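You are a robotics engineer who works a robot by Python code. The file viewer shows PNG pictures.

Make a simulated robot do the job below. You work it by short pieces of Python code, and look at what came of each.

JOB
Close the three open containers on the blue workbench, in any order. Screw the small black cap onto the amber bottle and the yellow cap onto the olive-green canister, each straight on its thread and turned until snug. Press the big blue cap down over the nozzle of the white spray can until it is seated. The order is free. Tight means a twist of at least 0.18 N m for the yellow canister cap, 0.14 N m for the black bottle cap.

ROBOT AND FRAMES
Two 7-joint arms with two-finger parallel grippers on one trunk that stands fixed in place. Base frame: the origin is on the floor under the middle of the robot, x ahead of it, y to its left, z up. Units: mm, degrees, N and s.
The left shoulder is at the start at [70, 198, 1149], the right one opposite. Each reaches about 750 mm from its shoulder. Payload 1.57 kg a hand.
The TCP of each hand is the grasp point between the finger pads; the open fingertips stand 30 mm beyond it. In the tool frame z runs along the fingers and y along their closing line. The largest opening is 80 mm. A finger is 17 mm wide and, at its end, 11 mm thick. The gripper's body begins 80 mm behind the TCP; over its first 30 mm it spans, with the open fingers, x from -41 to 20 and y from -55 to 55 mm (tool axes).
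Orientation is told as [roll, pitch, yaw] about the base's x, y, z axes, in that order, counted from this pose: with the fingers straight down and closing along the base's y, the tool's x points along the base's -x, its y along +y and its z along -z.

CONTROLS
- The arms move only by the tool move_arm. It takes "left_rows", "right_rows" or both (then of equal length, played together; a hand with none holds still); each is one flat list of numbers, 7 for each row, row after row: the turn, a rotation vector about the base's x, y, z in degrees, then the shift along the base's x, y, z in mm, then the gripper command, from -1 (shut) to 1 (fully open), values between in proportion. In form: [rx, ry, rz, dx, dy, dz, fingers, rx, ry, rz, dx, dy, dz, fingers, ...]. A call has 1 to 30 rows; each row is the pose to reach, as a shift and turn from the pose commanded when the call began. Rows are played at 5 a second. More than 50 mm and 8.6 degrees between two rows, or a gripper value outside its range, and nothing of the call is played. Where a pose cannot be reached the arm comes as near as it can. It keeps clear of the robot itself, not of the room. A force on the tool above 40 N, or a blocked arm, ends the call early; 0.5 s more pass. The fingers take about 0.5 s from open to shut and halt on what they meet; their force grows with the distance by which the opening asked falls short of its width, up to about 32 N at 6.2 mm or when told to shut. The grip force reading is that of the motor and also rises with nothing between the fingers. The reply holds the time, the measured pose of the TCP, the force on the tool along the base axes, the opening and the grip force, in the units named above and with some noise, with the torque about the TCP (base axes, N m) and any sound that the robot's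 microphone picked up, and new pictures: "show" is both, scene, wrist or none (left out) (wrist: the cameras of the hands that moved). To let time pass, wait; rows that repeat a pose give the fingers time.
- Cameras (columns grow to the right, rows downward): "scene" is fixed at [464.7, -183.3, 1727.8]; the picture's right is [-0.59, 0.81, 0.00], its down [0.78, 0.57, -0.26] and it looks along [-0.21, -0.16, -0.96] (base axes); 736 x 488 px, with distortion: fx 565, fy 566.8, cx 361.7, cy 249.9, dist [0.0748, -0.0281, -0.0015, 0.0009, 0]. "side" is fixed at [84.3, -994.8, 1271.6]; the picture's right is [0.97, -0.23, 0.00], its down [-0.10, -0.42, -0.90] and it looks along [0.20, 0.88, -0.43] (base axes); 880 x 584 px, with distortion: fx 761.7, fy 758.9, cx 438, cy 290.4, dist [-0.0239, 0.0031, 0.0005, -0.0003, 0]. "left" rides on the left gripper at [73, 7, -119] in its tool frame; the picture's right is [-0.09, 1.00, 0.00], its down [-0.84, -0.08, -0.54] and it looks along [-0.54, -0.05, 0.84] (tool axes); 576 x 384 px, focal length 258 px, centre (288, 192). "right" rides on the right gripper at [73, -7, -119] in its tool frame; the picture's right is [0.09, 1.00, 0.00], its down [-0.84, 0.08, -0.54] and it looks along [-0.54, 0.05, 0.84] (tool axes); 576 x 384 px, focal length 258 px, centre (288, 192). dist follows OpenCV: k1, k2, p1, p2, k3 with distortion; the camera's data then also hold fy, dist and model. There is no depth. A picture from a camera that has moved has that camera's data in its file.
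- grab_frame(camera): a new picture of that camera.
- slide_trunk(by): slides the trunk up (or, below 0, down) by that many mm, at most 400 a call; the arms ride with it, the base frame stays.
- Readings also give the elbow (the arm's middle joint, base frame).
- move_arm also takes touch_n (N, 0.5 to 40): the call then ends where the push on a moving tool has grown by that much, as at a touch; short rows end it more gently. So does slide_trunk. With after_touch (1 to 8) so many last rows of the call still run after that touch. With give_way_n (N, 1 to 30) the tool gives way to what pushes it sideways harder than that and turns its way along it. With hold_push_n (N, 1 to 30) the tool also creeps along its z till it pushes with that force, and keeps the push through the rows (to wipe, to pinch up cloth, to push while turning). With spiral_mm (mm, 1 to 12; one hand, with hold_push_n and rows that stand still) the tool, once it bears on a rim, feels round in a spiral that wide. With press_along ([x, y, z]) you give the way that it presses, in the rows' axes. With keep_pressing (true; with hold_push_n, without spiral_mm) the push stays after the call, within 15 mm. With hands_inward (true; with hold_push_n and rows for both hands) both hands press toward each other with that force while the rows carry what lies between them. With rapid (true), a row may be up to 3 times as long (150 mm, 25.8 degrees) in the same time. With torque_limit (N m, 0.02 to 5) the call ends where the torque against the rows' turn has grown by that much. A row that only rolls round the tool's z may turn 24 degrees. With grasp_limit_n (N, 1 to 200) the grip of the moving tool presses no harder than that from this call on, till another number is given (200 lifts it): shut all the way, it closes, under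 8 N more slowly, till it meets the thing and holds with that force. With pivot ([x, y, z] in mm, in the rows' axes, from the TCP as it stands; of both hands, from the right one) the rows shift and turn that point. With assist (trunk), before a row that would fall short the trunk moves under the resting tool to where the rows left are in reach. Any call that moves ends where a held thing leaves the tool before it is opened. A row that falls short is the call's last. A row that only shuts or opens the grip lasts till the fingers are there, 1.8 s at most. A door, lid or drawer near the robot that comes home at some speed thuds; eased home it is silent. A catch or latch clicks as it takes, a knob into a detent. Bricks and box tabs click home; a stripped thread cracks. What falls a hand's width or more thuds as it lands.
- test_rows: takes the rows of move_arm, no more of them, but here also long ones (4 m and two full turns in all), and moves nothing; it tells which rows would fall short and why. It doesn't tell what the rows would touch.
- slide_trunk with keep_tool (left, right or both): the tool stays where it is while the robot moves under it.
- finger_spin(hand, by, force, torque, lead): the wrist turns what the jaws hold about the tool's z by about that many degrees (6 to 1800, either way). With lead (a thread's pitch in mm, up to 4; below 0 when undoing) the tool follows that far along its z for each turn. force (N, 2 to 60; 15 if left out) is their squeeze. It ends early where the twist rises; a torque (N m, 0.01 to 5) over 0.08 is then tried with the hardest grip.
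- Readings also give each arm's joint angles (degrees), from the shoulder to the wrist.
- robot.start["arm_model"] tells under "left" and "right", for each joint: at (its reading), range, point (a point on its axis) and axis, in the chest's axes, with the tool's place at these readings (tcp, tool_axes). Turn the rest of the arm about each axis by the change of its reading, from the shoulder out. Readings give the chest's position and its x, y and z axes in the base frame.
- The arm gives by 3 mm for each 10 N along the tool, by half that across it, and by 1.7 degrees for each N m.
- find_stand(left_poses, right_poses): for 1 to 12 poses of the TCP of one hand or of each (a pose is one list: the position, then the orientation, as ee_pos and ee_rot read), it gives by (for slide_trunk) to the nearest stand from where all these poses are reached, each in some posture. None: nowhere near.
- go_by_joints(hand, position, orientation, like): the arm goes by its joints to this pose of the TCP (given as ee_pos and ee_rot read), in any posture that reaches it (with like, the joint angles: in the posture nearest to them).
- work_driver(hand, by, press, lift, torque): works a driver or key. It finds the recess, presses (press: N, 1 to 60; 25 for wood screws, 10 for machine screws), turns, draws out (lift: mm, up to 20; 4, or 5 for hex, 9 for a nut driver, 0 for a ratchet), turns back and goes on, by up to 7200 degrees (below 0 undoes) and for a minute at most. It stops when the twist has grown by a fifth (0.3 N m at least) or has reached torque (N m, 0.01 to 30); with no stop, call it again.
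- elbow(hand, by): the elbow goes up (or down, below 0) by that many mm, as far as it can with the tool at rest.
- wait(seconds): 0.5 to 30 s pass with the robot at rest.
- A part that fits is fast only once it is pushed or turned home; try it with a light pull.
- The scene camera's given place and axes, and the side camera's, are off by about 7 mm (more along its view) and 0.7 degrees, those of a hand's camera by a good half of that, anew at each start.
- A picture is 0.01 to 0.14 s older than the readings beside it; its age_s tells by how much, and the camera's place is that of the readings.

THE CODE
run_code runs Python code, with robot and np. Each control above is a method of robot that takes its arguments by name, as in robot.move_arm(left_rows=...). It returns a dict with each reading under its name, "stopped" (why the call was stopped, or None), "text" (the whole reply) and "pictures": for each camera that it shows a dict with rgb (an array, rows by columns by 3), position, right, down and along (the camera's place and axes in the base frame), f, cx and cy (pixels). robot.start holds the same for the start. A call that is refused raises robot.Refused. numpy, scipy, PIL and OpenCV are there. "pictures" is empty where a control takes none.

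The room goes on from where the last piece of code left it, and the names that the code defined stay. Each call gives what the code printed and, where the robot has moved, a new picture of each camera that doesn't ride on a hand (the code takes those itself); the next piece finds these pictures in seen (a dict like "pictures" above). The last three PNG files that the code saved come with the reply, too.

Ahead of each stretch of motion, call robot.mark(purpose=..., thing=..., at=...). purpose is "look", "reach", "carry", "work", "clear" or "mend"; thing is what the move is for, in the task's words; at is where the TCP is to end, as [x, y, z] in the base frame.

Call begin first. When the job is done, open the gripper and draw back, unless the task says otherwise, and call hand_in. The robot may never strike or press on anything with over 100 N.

Request:
begin()

```text
The code runs in /workdir/runs/start0.
clock: 0.0
left_ee_pos: [390.3, -15.7, 1093.4]
left_ee_rot: [-0.1, 0.2, 0.0]
left_ft_force: [-1.0, 2.1, 0.1]
left_moment: [0.0, 0.02, 0.02]
left_gripper_width: 80.1
left_gripper_force: 0.0
left_joint angles: [123.6, 20.1, -92.7, 103.6, 122.7, -91.4, 83.1]
left_elbow: [275.0, 258.5, 1283.3]
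right_ee_pos: [207.6, -257.8, 1117.4]
right_ee_rot: [0.0, 0.0, 0.1]
right_ft_force: [0.8, -0.8, 0.7]
right_moment: [-0.02, 0.01, 0.01]
right_gripper_width: 79.9
right_gripper_force: 0.1
right_joint angles: [59.8, 113.4, -20.9, 132.7, -51.9, 109.6, -146.6]
right_elbow: [6.3, -430.4, 1215.4]
trunk travel left (down, up): [-723.0, 217.0]
chest position: [2.3, -1.7, 1148.5]
chest axes: [[1.0, 0.0002, -0.0016], [-0.0002, 1.0, 0.0011], [0.0016, -0.0011, 1.0]]
at 0 s; pictures: scene, side
```

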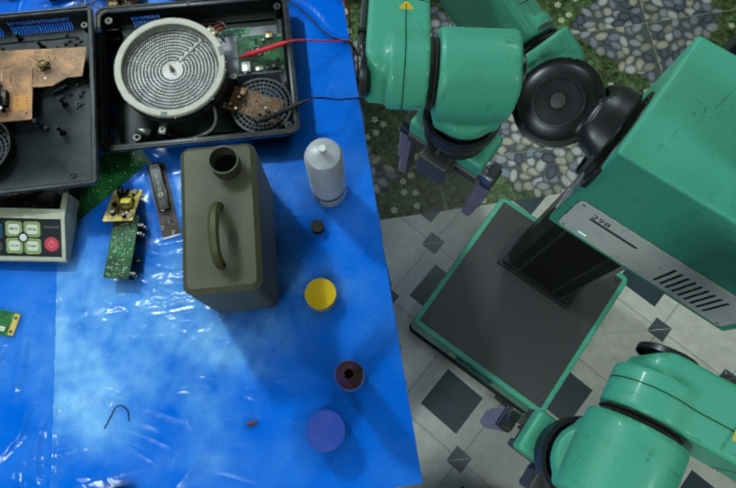

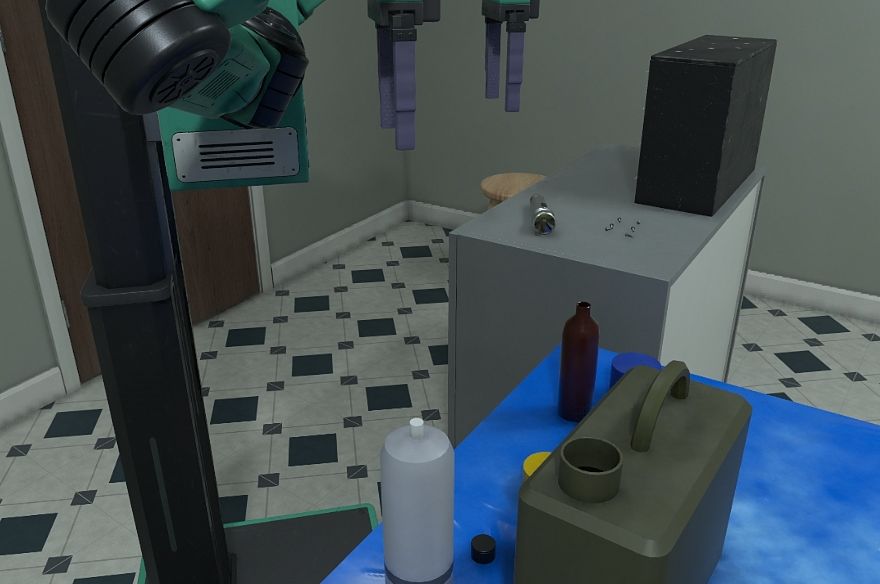

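```python
import cv2, json
from PIL import Image
print(robot.start.keys())
print(json.dumps(robot.start["arm_model"],default=str)[:5000])
P={}
for c in ["scene","side","left","right"]:
    r=robot.grab_frame(camera=c)
    p=r["pictures"][c]; P[c]=p
    print(c,{k:v for k,v in p.items() if k!='rgb'})
def sv(im,name,s=1):
    im=np.asarray(im)
    if s!=1: im=cv2.resize(im,None,fx=s,fy=s,interpolation=cv2.INTER_CUBIC)
    Image.fromarray(im).save(name)
sv(P['left']['rgb'],'l.png',2); sv(P['right']['rgb'],'r.png',2); sv(P['scene']['rgb'],'s.png',2)
```

```text
dict_keys(['stopped', 'text', 'clock', 'left_ee_pos', 'left_ee_rot', 'left_ft_force', 'left_moment', 'left_gripper_width', 'left_gripper_force', 'left_joint angles', 'left_elbow', 'right_ee_pos', 'right_ee_rot', 'right_ft_force', 'right_moment', 'right_gripper_width', 'right_gripper_force', 'right_joint angles', 'right_elbow', 'trunk travel left (down, up)', 'chest position', 'chest axes', 'pictures', 'arm_model'])
{"left": {"at": [123.58, 20.12, -92.73, 103.58, 122.68, -91.38, 83.13], "range": [[-66.0, 170.0], [-23.0, 147.0], [-147.0, 147.0], [2.0, 144.0], [-164.0, 164.0], [-115.0, 115.0], [-172.0, 172.0]], "point": [[68.2, 134.8, 0.3], [68.2, 199.6, 0.2], [126.8, 225.4, 39.2], [272.1, 259.6, 134.4], [306.2, 172.2, 151.8], [386.5, -13.3, 156.8], [386.6, -13.4, 101.8]], "axis": [[0.0, -1.0, 0.0011], [-0.5545, 0.0009, 0.8322], [-0.7814, -0.3446, -0.5203], [0.5402, 0.0438, -0.8404], [-0.1201, 0.9924, -0.0255], [-0.9927, -0.1202, -0.002], [-0.0022, 0.0013, 1.0]], "slides": [false, false, false, false, false, false, false], "tcp": [387.0, -13.6, -53.2], "tool_axes": [[-1.0, -0.0006, -0.0022], [-0.0006, 1.0, -0.0013], [0.0022, -0.0013, -1.0]]}, "right": {"at": [59.77, 113.38, -20.94, 132.72, -51.92, 109.58, -146.61], "range":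 [[-66.0, 170.0], [-23.0, 147.0], [-147.0, 147.0], [2.0, 144.0], [-164.0, 164.0], [-115.0, 115.0], [-172.0, 172.0]], "point": [[68.2, -132.3, 0.6], [68.2, -197.1, 0.6], [42.5, -265.9, 15.6], [3.4, -430.3, 68.5], [82.2, -404.4, 115.5], [203.0, -255.8, 180.6], [203.2, -255.9, 125.6]], "axis": [[0.0, -1.0, 0.0011], [-0.5021, -0.0009, -0.8648], [-0.3432, -0.9177, 0.2002], [-0.562, 0.3715, 0.7391], [0.7858, 0.5188, 0.3367], [-0.55, 0.8352, -0.0034], [0.0032, -0.0019, -1.0]], "slides": [false, false, false, false, false, false, false], "tcp": [203.7, -256.2, -29.4], "tool_axes": [[-1.0, 0.0003, -0.0032], [0.0003, 1.0, -0.0019], [0.0032, -0.0019, -1.0]]}}
scene {'position': array([ 464.7, -183.3, 1727.8]), 'right': array([-0.5919,  0.806 ,  0.    ]), 'down': array([ 0.7773,  0.5708, -0.2647]), 'along': array([-0.2133, -0.1566, -0.9643]), 'f': 565.0, 'cx': 361.7, 'cy': 249.9, 'fy': 566.8, 'dist': array([ 0.0748, -0.0281, -0.0015,  0.0009,  0.    ]), 'model': 'radial', 'age_s': 0.015}
side {'position': array([  84.3, -994.8, 1271.6]), 'right': array([ 0.9742, -0.2257,  0.    ]), 'down': array([-0.0964, -0.4163, -0.9041]), 'along': array([ 0.204 ,  0.8808, -0.4273]), 'f': 761.7, 'cx': 438.0, 'cy': 290.4, 'fy': 758.9, 'dist': array([-0.0239,  0.0031,  0.0005, -0.0003,  0.    ]), 'model': 'radial', 'age_s': 0.017}
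left {'position': array([ 316.2,   -7.6, 1213. ]), 'right': array([ 9.140e-02,  9.958e-01, -2.000e-04]), 'down': array([ 0.839 , -0.0768,  0.5387]), 'along': array([ 0.5364, -0.0495, -0.8424]), 'f': 258.3, 'cx': 288.0, 'cy': 192.0, 'age_s': 0.036}
right {'position': array([ 133.6, -265. , 1237.5]), 'right': array([-9.130e-02,  9.959e-01,  7.000e-04]), 'down': array([0.8365, 0.0763, 0.5427]), 'along': array([ 0.5404,  0.0501, -0.8399]), 'f': 258.3, 'cx': 288.0, 'cy': 192.0, 'age_s': 0.017}
at 0 s; pictures: l.png, r.png, s.png
```

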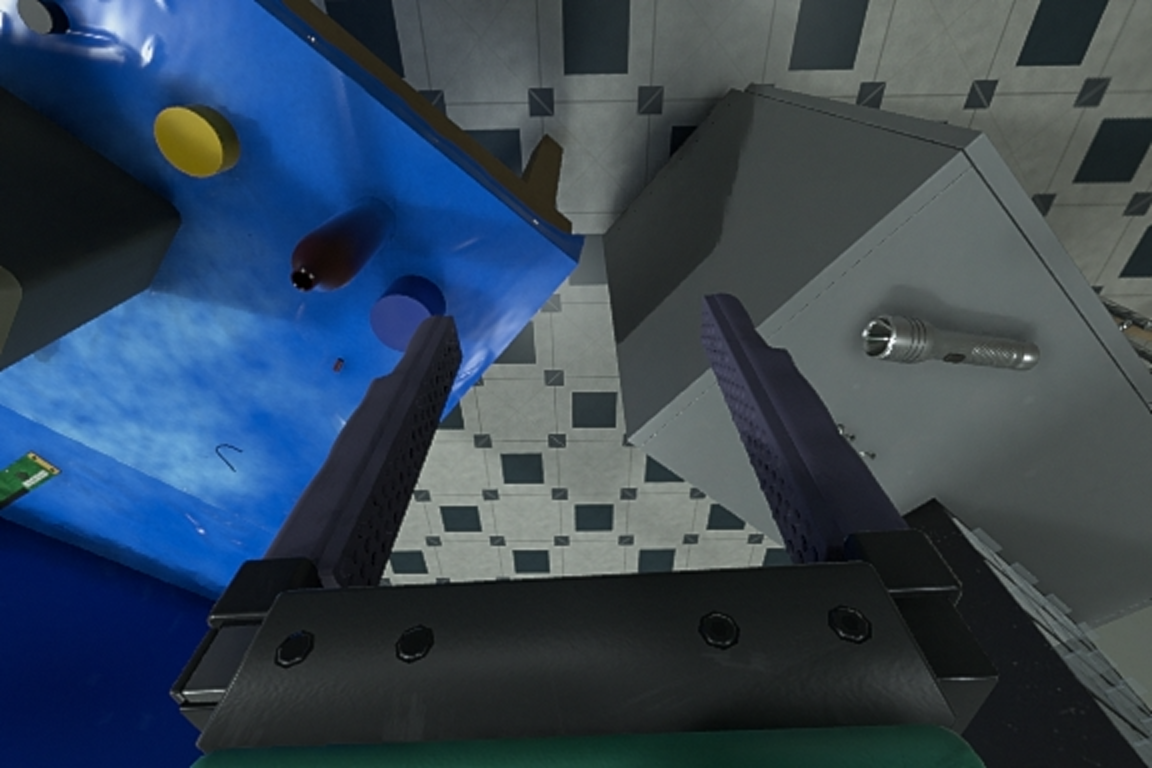

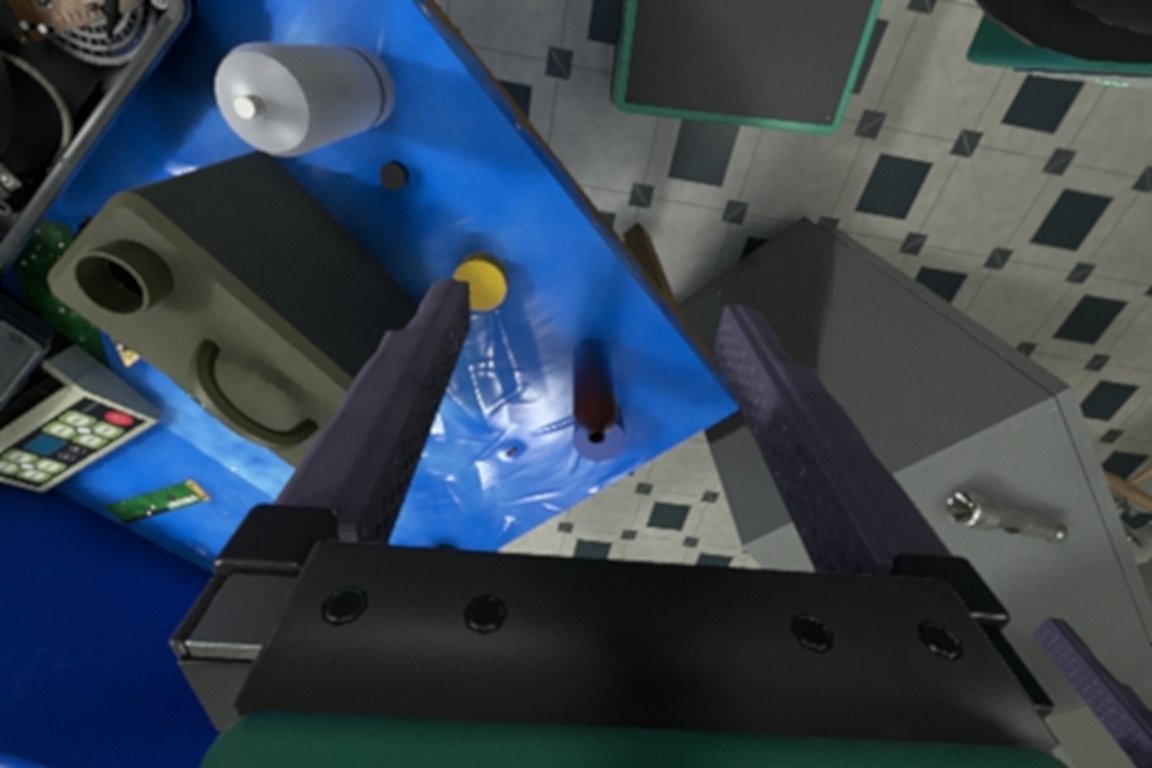

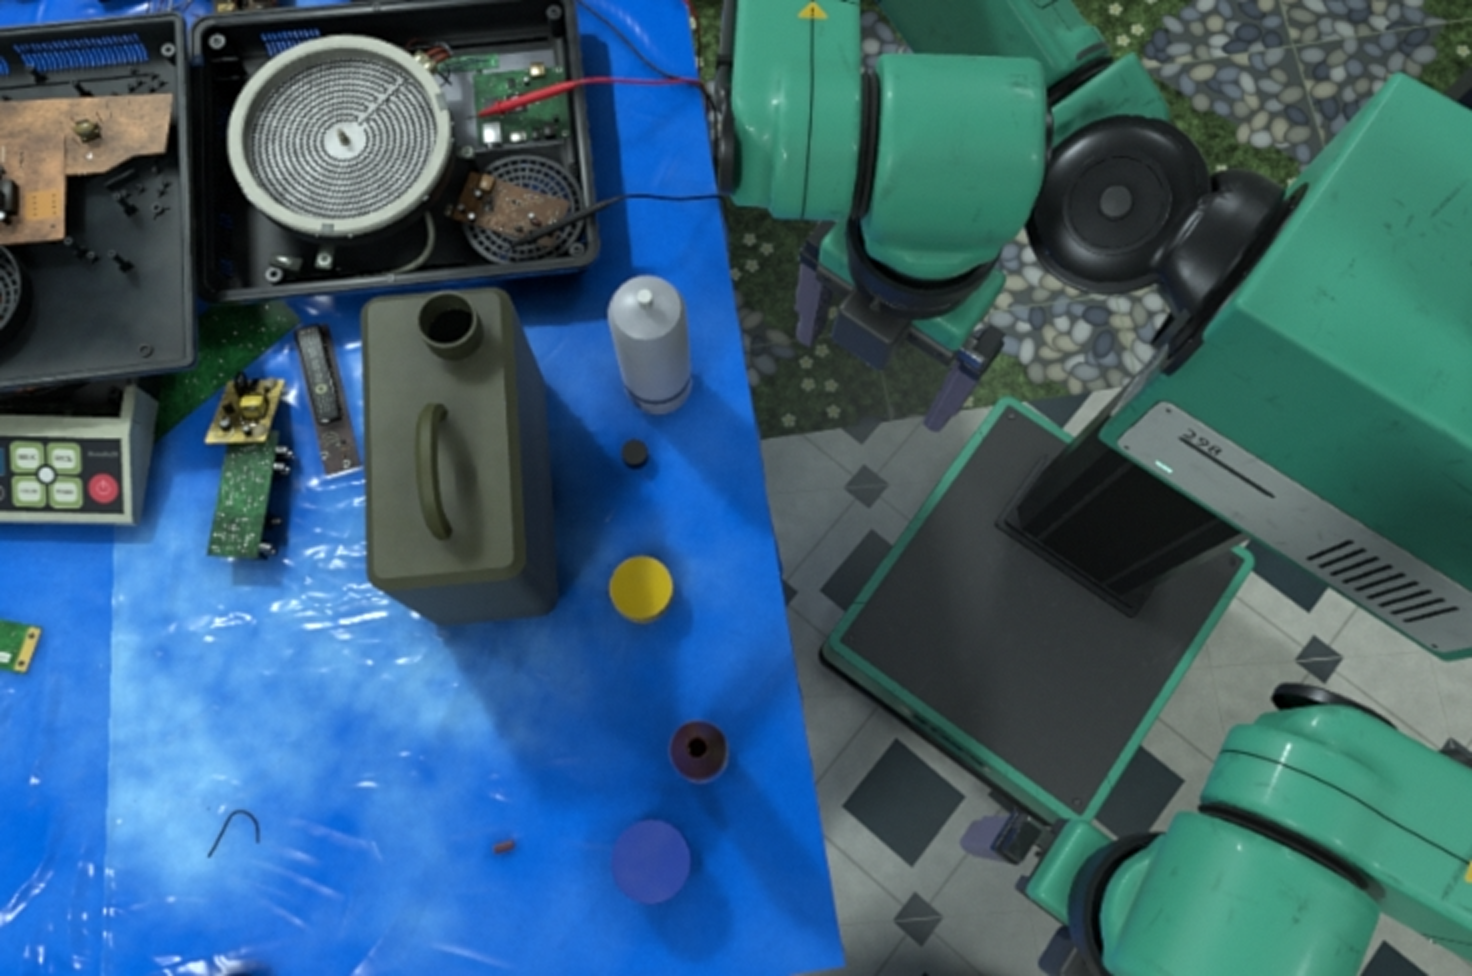

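```python
from scipy.spatial.transform import Rotation as Rot
from scipy.optimize import least_squares
def K_of(p): return np.array([[p['f'],0,p['cx']],[0,p.get('fy',p['f']),p['cy']],[0,0,1.]])
def R_of(p):
    M=np.array([p['right'],p['down'],p['along']],float)
    u,s,vt=np.linalg.svd(M); return u@vt
def proj(p,X):
    X=np.atleast_2d(np.array(X,float)); Xc=(X-p['position'])@R_of(p).T
    d=np.array(p.get('dist',np.zeros(5)),float)
    uv,_=cv2.projectPoints(Xc,np.zeros(3),np.zeros(3),K_of(p),d); return uv.reshape(-1,2)
def ray(p,uv):
    d=np.array(p.get('dist',np.zeros(5)),float)
    n=cv2.undistortPoints(np.array([[uv]],float),K_of(p),d).ravel()
    v=R_of(p).T@np.array([n[0],n[1],1]); return np.array(p['position'],float),v/np.linalg.norm(v)
def onz(p,uv,z):
    o,v=ray(p,uv); return o+v*(z-o[2])/v[2]
def tri(obs):
    A=np.zeros((3,3));b=np.zeros(3);rs=[ray(p,uv) for p,uv in obs]
    for o,v in rs:
        M=np.eye(3)-np.outer(v,v);A+=M;b+=M@o
    X=np.linalg.solve(A,b)
    return X,[round(float(np.linalg.norm(np.cross(X-o,v))),1) for o,v in rs]
def crop(p,c,h=40,s=6,pts=None,gam=1.0,grid=10):
    im=p['rgb'] if isinstance(p,dict) else p
    x0=int(round(c[0]))-h;y0=int(round(c[1]))-h
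    M=np.array([[s,0,-x0*s+ (s-1)/2],[0,s,-y0*s+(s-1)/2]],float)
    o=cv2.warpAffine(im,M,(2*h*s,2*h*s),flags=cv2.INTER_CUBIC)
    if gam!=1: o=(255*(o/255.)**gam).astype(np.uint8)
    o=np.ascontiguousarray(o)
    for x in range((x0//grid+1)*grid,x0+2*h,grid):
        X=int((x-x0)*s+(s-1)/2); cv2.line(o,(X,0),(X,8),(255,255,0),1); cv2.putText(o,str(x),(X-12,20),0,0.35,(255,255,0),1)
    for y in range((y0//grid+1)*grid,y0+2*h,grid):
        Y=int((y-y0)*s+(s-1)/2); cv2.line(o,(0,Y),(8,Y),(255,255,0),1); cv2.putText(o,str(y),(10,Y+4),0,0.35,(255,255,0),1)
    if pts is not None:
        for q in np.atleast_2d(pts):
            X=(q[0]-x0)*s+(s-1)/2;Y=(q[1]-y0)*s+(s-1)/2
            if abs(X)<5000 and abs(Y)<5000: cv2.circle(o,(int(round(X)),int(round(Y))),1,(255,0,0),-1)
    return o
def tile(ims,n=3):
    while len(ims)%n: ims=ims+[np.zeros_like(ims[0])]
    return np.vstack([np.hstack(ims[i:i+n]) for i in range(0,len(ims),n)])
def avg(c,n=6):
    fs=[robot.grab_frame(camera=c)["pictures"][c] for i in range(n)]
    p=dict(fs[-1]); p['rgb']=np.clip(np.mean([f['rgb'].astype(float) for f in fs],0)+.5,0,255).astype(np.uint8)
    for k in ['position','right','down','along']: p[k]=np.mean([f[k] for f in fs],0)
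    return p
P0={c:avg(c) for c in P}
S,D,L,Rr=P0['scene'],P0['side'],P0['left'],P0['right']
sv(tile([crop(S,(224,162),gam=.7),crop(S,(324,172)),crop(S,(317,227),gam=.7),crop(S,(320,294)),crop(S,(349,376),gam=.6),crop(S,(325,430))]),'a.png')
sv(tile([crop(D,(590,465),gam=.7),crop(D,(417,445)),crop(D,(483,548),gam=.7),crop(D,(540,465)),crop(D,(583,325),gam=.6),crop(D,(600,390),gam=.7)]),'b.png')
sv(tile([crop(Rr,(60,138),gam=.7),crop(Rr,(140,50)),crop(Rr,(215,110),gam=.7),crop(Rr,(298,200),gam=.6),crop(L,(98,70)),crop(L,(180,135),gam=.6)]),'c.png')
```

```text
at 0 s; pictures: a.png, b.png, c.png
```

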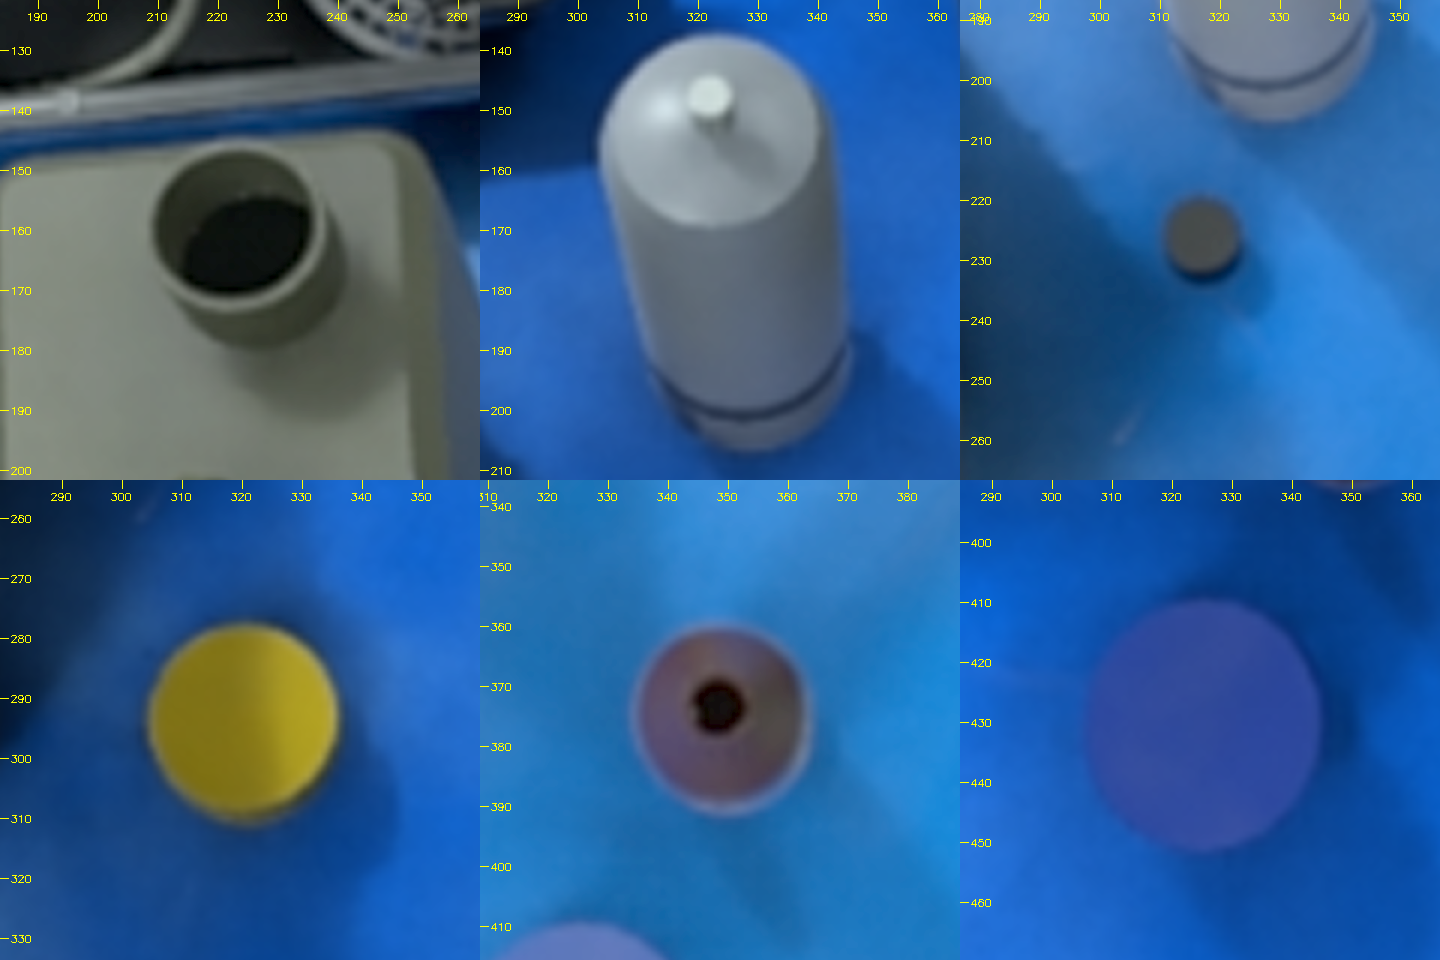

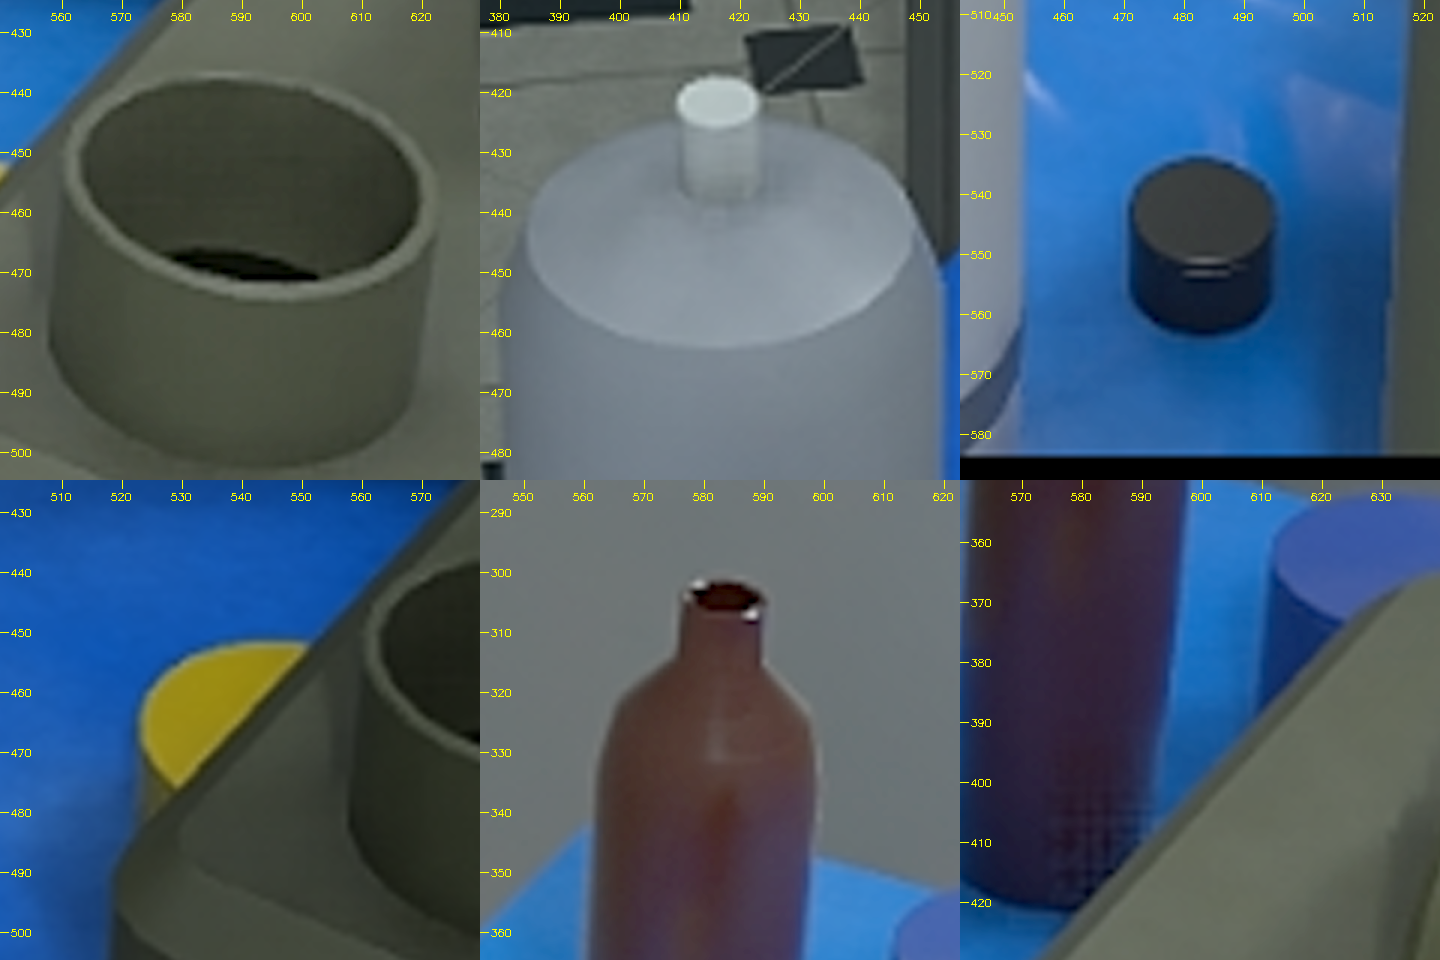

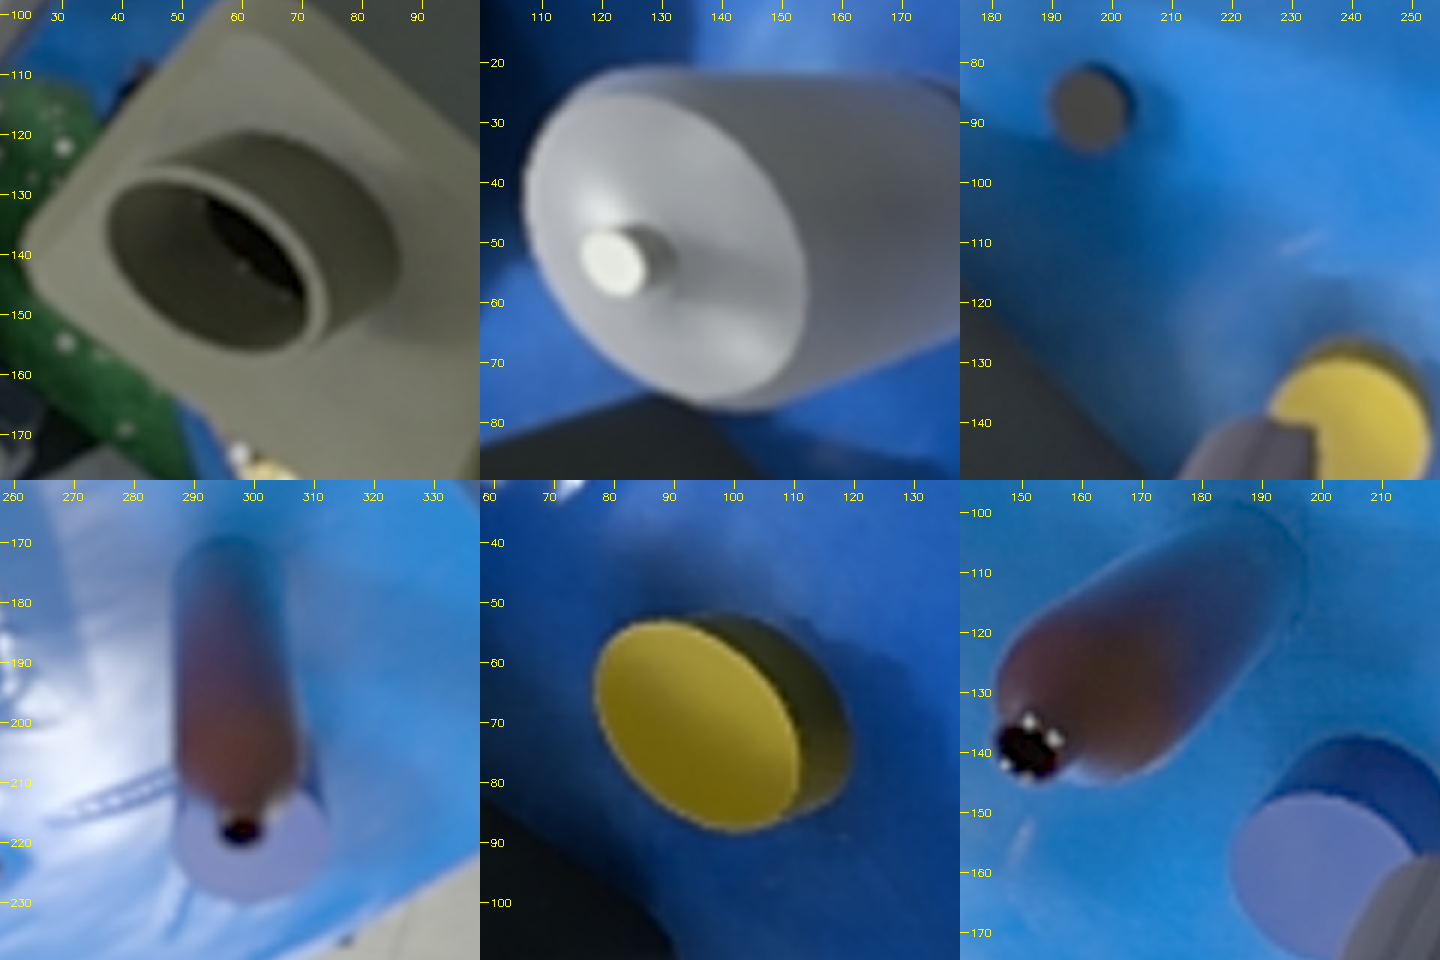

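```python
obs={'neck':{'scene':(223.3,159.3),'side':(591.5,455.7),'right':(55.3,141.3)},
'noz':{'scene':(322,147.5),'side':(416.3,421.6),'right':(121.8,53.3)},
'black':{'scene':(317,225.8),'side':(483,542.8),'right':(196,88)},
'yel':{'scene':(320.2,293.2),'right':(239.8,142.5),'left':(93.7,70.3)},
'bot':{'scene':(348.3,373.4),'side':(583.5,304),'right':(297.8,218),'left':(151,139.5)},
'blue':{'scene':(325.2,430.3),'left':(200.5,160.5),'right':(299.3,220.3)}}
for k,o in obs.items():
    X,e=tri([(P0[c],uv) for c,uv in o.items()]); print(k,X.round(1),e)
R0=np.diag([-1.,1,-1])
def Rtool(rpy): return Rot.from_euler('xyz',rpy,degrees=True).as_matrix()@R0
st=robot.start
tips={}
for h in ['left','right']:
    Rt=Rtool(st[h+'_ee_rot']);t=np.array(st[h+'_ee_pos'])
    tips[h]=np.array([t+Rt@np.array([x,y,30]) for x in(-8.5,8.5) for y in(-51,-40,40,51)])
sv(tile([crop(D,(398,125),pts=proj(D,tips['right']),gam=.7),crop(D,(503,90),pts=proj(D,tips['left']),gam=.7),crop(S,(435,185),pts=proj(S,tips['right']),gam=.7),crop(S,(505,440),pts=proj(S,tips['left']),gam=.7),crop(L,(30,30)),crop(D,(635,375))]),'a.png')
sv(tile([crop(L,(215,175),pts=proj(L,tips['left']),gam=.7),crop(L,(365,165),pts=proj(L,tips['left']),gam=.7),crop(Rr,(225,160),pts=proj(Rr,tips['right']),gam=.7),crop(Rr,(370,175),pts=proj(Rr,tips['right']),gam=.7)],2),'b.png')
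sv(D['rgb'],'c.png',2)
```

```text
neck [ 296.5 -570.   912.3] [5.2, 5.3, 7.3]
noz [ 183.  -465.4  891.7] [6.0, 5.0, 7.2]
black [ 254.5 -437.7  714.1] [5.9, 5.3, 7.5]
yel [ 350.9 -353.3  718. ] [6.6, 5.7, 2.3]
bot [ 439.3 -222.2  855.7] [5.2, 7.2, 4.9, 4.6]
blue [ 529.  -204.6  742.9] [5.3, 3.9, 4.5]
at 0 s; pictures: a.png, b.png, c.png
```

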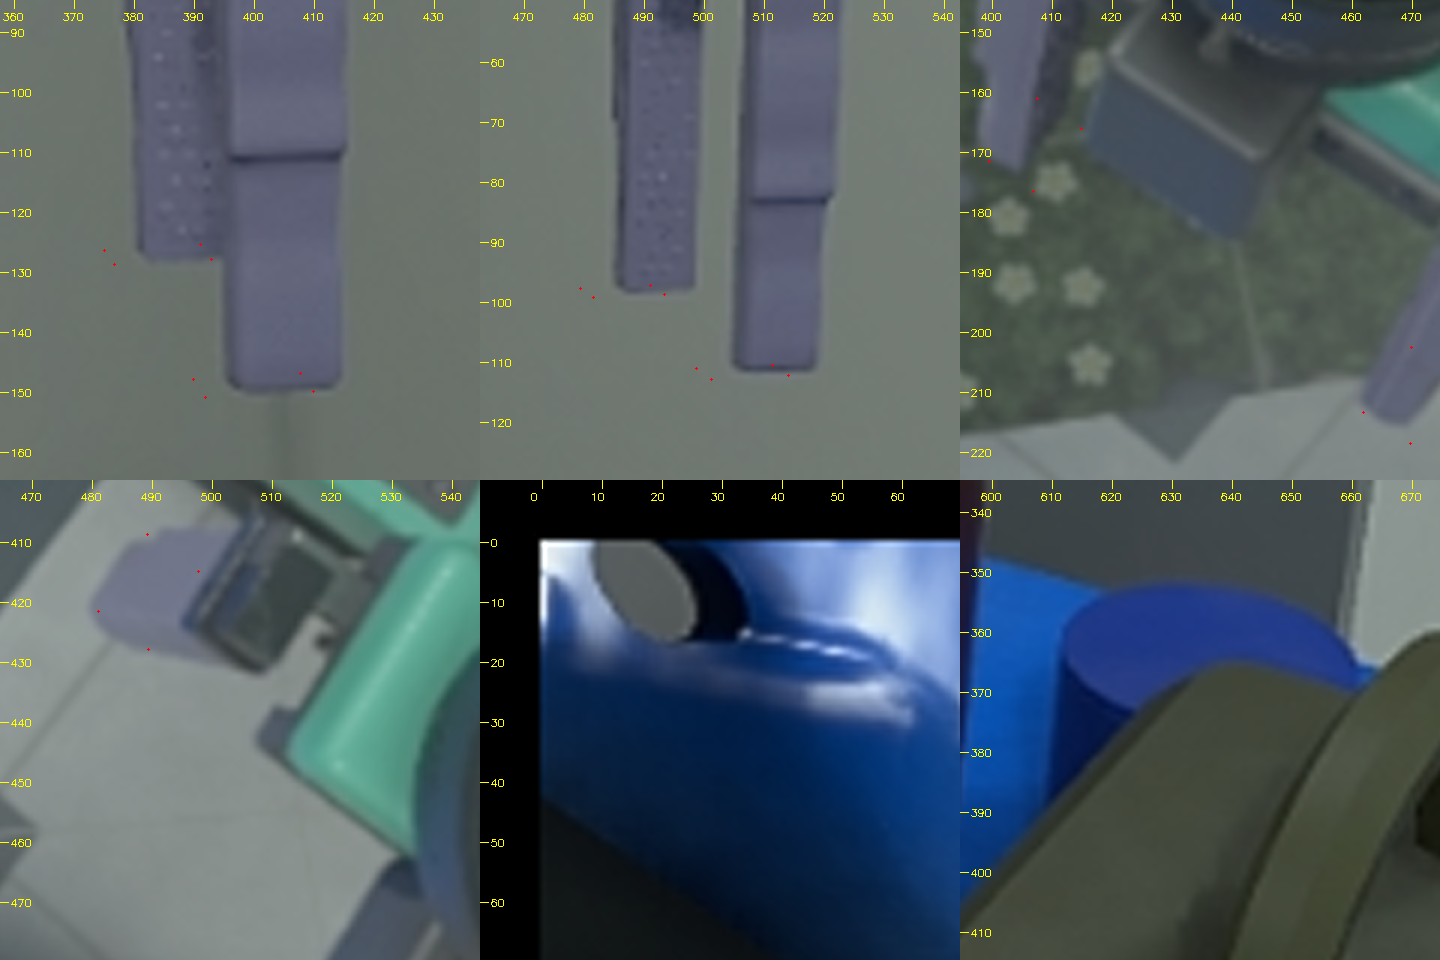

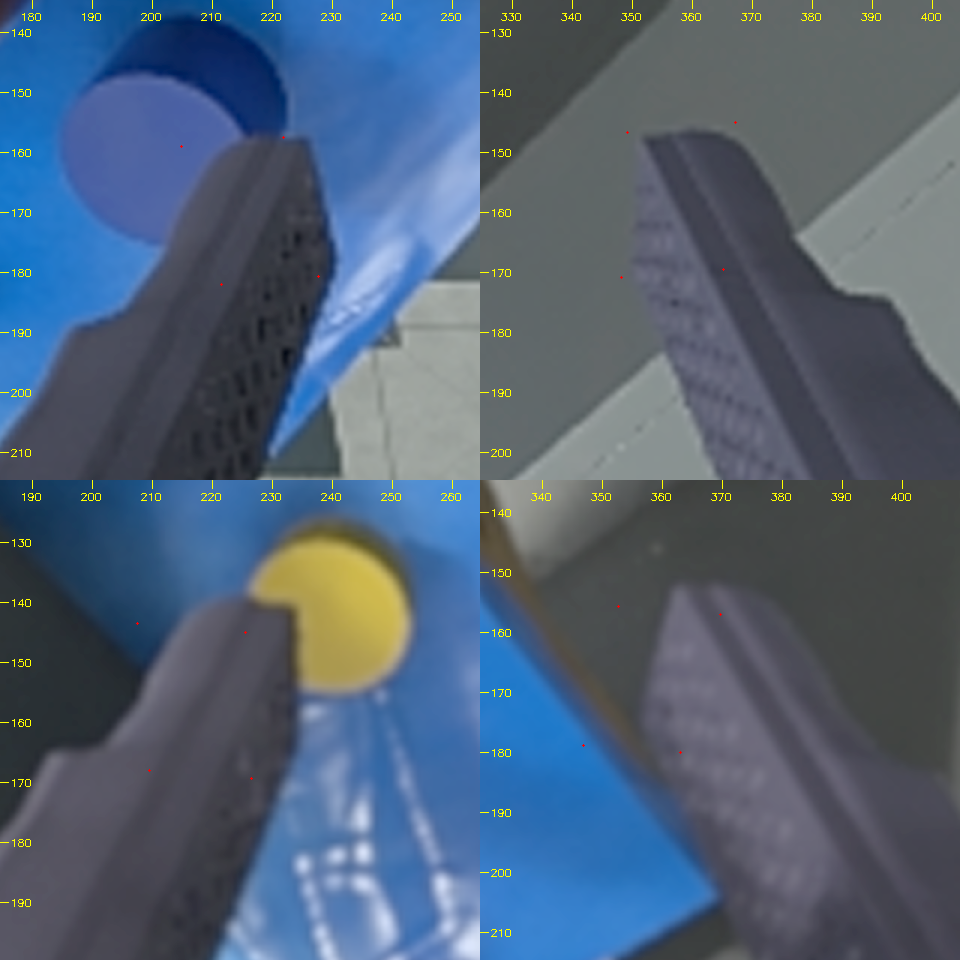

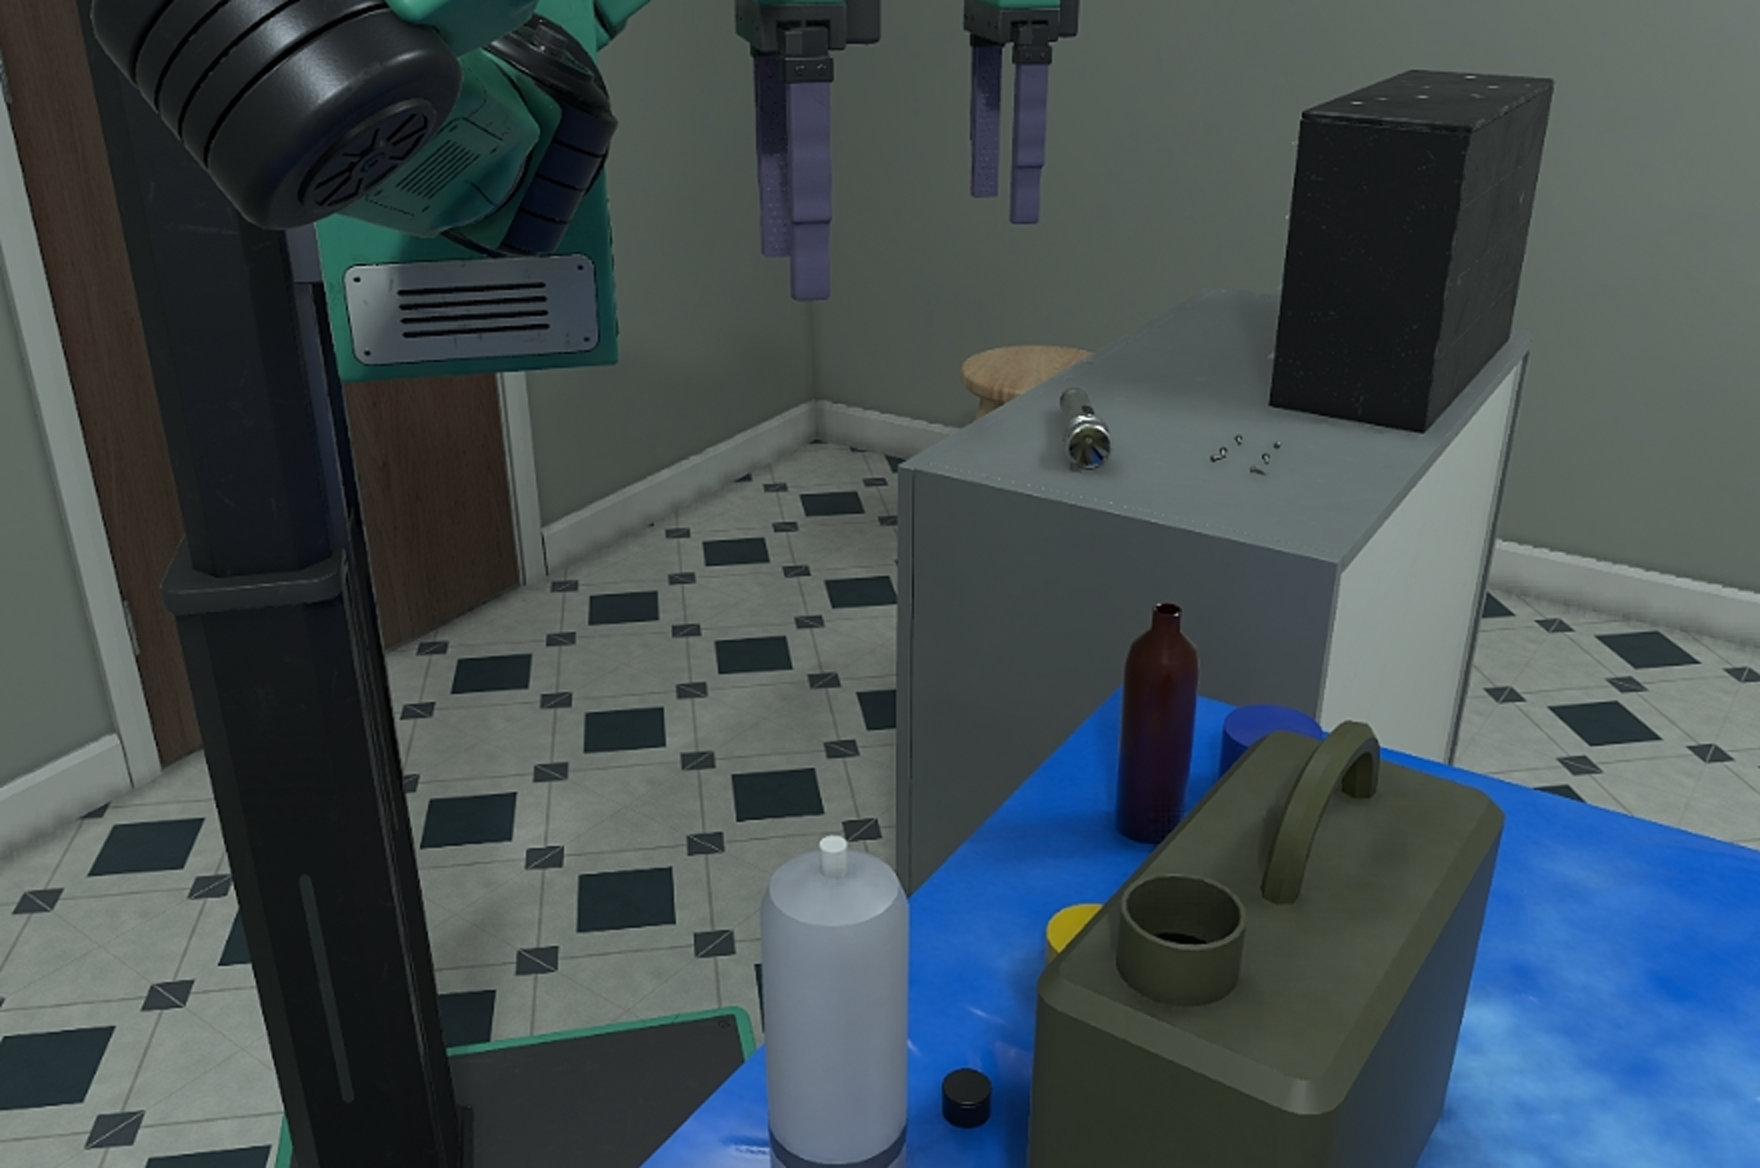

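```python
def rect(p,z,x0,x1,y0,y1,res,gam=1):
    xs=np.arange(x1,x0,-res);ys=np.arange(y1,y0,-res)
    Y,X=np.meshgrid(ys,xs);W=np.stack([X.ravel(),Y.ravel(),np.full(X.size,z)],1)
    Xc=(W-p['position'])@R_of(p).T
    n=Xc[:,:2]/np.maximum(Xc[:,2:],1e-3);d=p.get('dist',np.zeros(5));r2=(n**2).sum(1)
    rad=1+d[0]*r2+d[1]*r2**2
    u=n[:,0]*rad+2*d[2]*n[:,0]*n[:,1]+d[3]*(r2+2*n[:,0]**2);v=n[:,1]*rad+d[2]*(r2+2*n[:,1]**2)+2*d[3]*n[:,0]*n[:,1]
    u=u*p['f']+p['cx'];v=v*p.get('fy',p['f'])+p['cy']; bad=(r2>2.2)|(Xc[:,2]<=0);u[bad]=-10
    o=cv2.remap(p['rgb'],u.reshape(X.shape).astype(np.float32),v.reshape(X.shape).astype(np.float32),cv2.INTER_CUBIC)
    if gam!=1:o=(255*(o/255.)**gam).astype(np.uint8)
    return o
def dark_centroid(p,uv,h=9):
    g=p['rgb'].astype(float).mean(2)
    u,v=uv
    for i in range(4):
        x0=int(round(u));y0=int(round(v));w=g[y0-h:y0+h+1,x0-h:x0+h+1]
        hi=np.percentile(w,85);lo=np.percentile(w[h-2:h+3,h-2:h+3],40)
        m=np.clip((hi-w)/(hi-lo),0,1);m=np.clip((m-.3)/.4,0,1)
        yy,xx=np.mgrid[-h:h+1,-h:h+1];u=x0+(m*xx).sum()/m.sum();v=y0+(m*yy).sum()/m.sum()
    return (round(u,2),round(v,2))
fl={'scene':[(432.5,242,14),(458.5,458,15),(659,328,14)],
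'left':[(270,50.5,10),(325,50,10),(490,47,11),(544,45.5,12),(277,188.5,7),(278,220,7),(241,220.5,7),(246,247,6),(280,247,6),(315,246.5,6)],
'right':[(320.5,97.5,9),(367,105.5,9),(279.5,31,11),(435,62.5,9),(498,78,10),(470,121.5,9),(519,130,9),(322,244,6),(354,248,6)],
'side':[(268,480,14),(357,471.5,14),(272,428.5,13),(352.5,421.5,13),(275,386,12),(348.5,380,12),(420.5,374.5,11),(84,497,16),(57,564,17),(278,350,10),(345.5,345,10),(411.5,340,10)]}
FL={}
for c,l in fl.items():
    for u,v,h in l:
        q=dark_centroid(P0[c],(u,v),h);X=onz(P0[c],q,0);print(c,q,X.round(0)); FL.setdefault(c,[]).append((q,X))
sv(tile([crop(S,(252,423),20,12),crop(L,(169,182),20,12),crop(Rr,(256,226),20,12),crop(S,(118,416),20,12),crop(L,(115,228),20,12),crop(S,(415,470),20,12)]),'a.png')
sv(tile([crop(L,(285,125),20,12),crop(Rr,(365,205),20,12),crop(D,(560,348),20,12),crop(D,(455,235),20,12),crop(L,(484,75),20,12),crop(Rr,(530,197),20,12)]),'b.png')
```

```text
scene (np.float64(432.52), np.float64(243.28)) [ -68. -295.   -0.]
scene (np.float64(457.59), np.float64(468.82)) [440. 136.   0.]
scene (np.float64(657.0), np.float64(333.74)) [-231.  402.    0.]
left (np.float64(270.35), np.float64(50.6)) [392. -88.   0.]
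left (np.float64(326.87), np.float64(52.04)) [418. 144.   0.]
left (np.float64(489.89), np.float64(46.91)) [461. 810.   0.]
left (np.float64(545.65), np.float64(45.76)) [ 477. 1036.    0.]
left (np.float64(276.59), np.float64(188.48)) [1060. -139.    0.]
left (np.float64(278.04), np.float64(219.95)) [1281. -156.    0.]
left (np.float64(240.87), np.float64(219.95)) [1261. -378.    0.]
left (np.float64(244.82), np.float64(246.95)) [1482. -395.    0.]
left (np.float64(279.47), np.float64(246.44)) [1498. -172.    0.]
left (np.float64(313.67), np.float64(246.49)) [1519.   48.    0.]
right (np.float64(320.52), np.float64(97.37)) [399. -89.   0.]
right (np.float64(369.55), np.float64(110.35)) [436. 152.   0.]
right (np.float64(279.44), np.float64(31.07)) [ 157. -297.    0.]
right (np.float64(434.67), np.float64(61.73)) [208. 377.   0.]
right (np.float64(497.95), np.float64(81.63)) [259. 690.   0.]
right (np.float64(465.81), np.float64(131.27)) [493. 653.   0.]
right (np.float64(522.48), np.float64(137.3)) [497. 951.   0.]
right (np.float64(321.56), np.float64(243.86)) [1313.   65.    0.]
right (np.float64(354.97), np.float64(247.7)) [1327.  291.    0.]
side (np.float64(267.91), np.float64(479.98)) [ 10. 614.   0.]
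side (np.float64(356.66), np.float64(471.38)) [236. 598.   0.]
side (np.float64(272.0), np.float64(428.6)) [ 28. 839.   0.]
side (np.float64(352.28), np.float64(421.34)) [254. 824.   0.]
side (np.float64(275.05), np.float64(385.62)) [  45. 1067.    0.]
side (np.float64(348.52), np.float64(379.98)) [ 270. 1048.    0.]
side (np.float64(420.23), np.float64(374.1)) [ 496. 1032.    0.]
side (np.float64(83.47), np.float64(497.36)) [-440.  648.    0.]
side (np.float64(56.73), np.float64(564.19)) [-458.  424.    0.]
side (np.float64(277.74), np.float64(349.82)) [  62. 1292.    0.]
side (np.float64(345.4), np.float64(344.79)) [ 288. 1275.    0.]
side (np.float64(411.61), np.float64(339.86)) [ 513. 1258.    0.]
at 0 s; pictures: a.png, b.png
```

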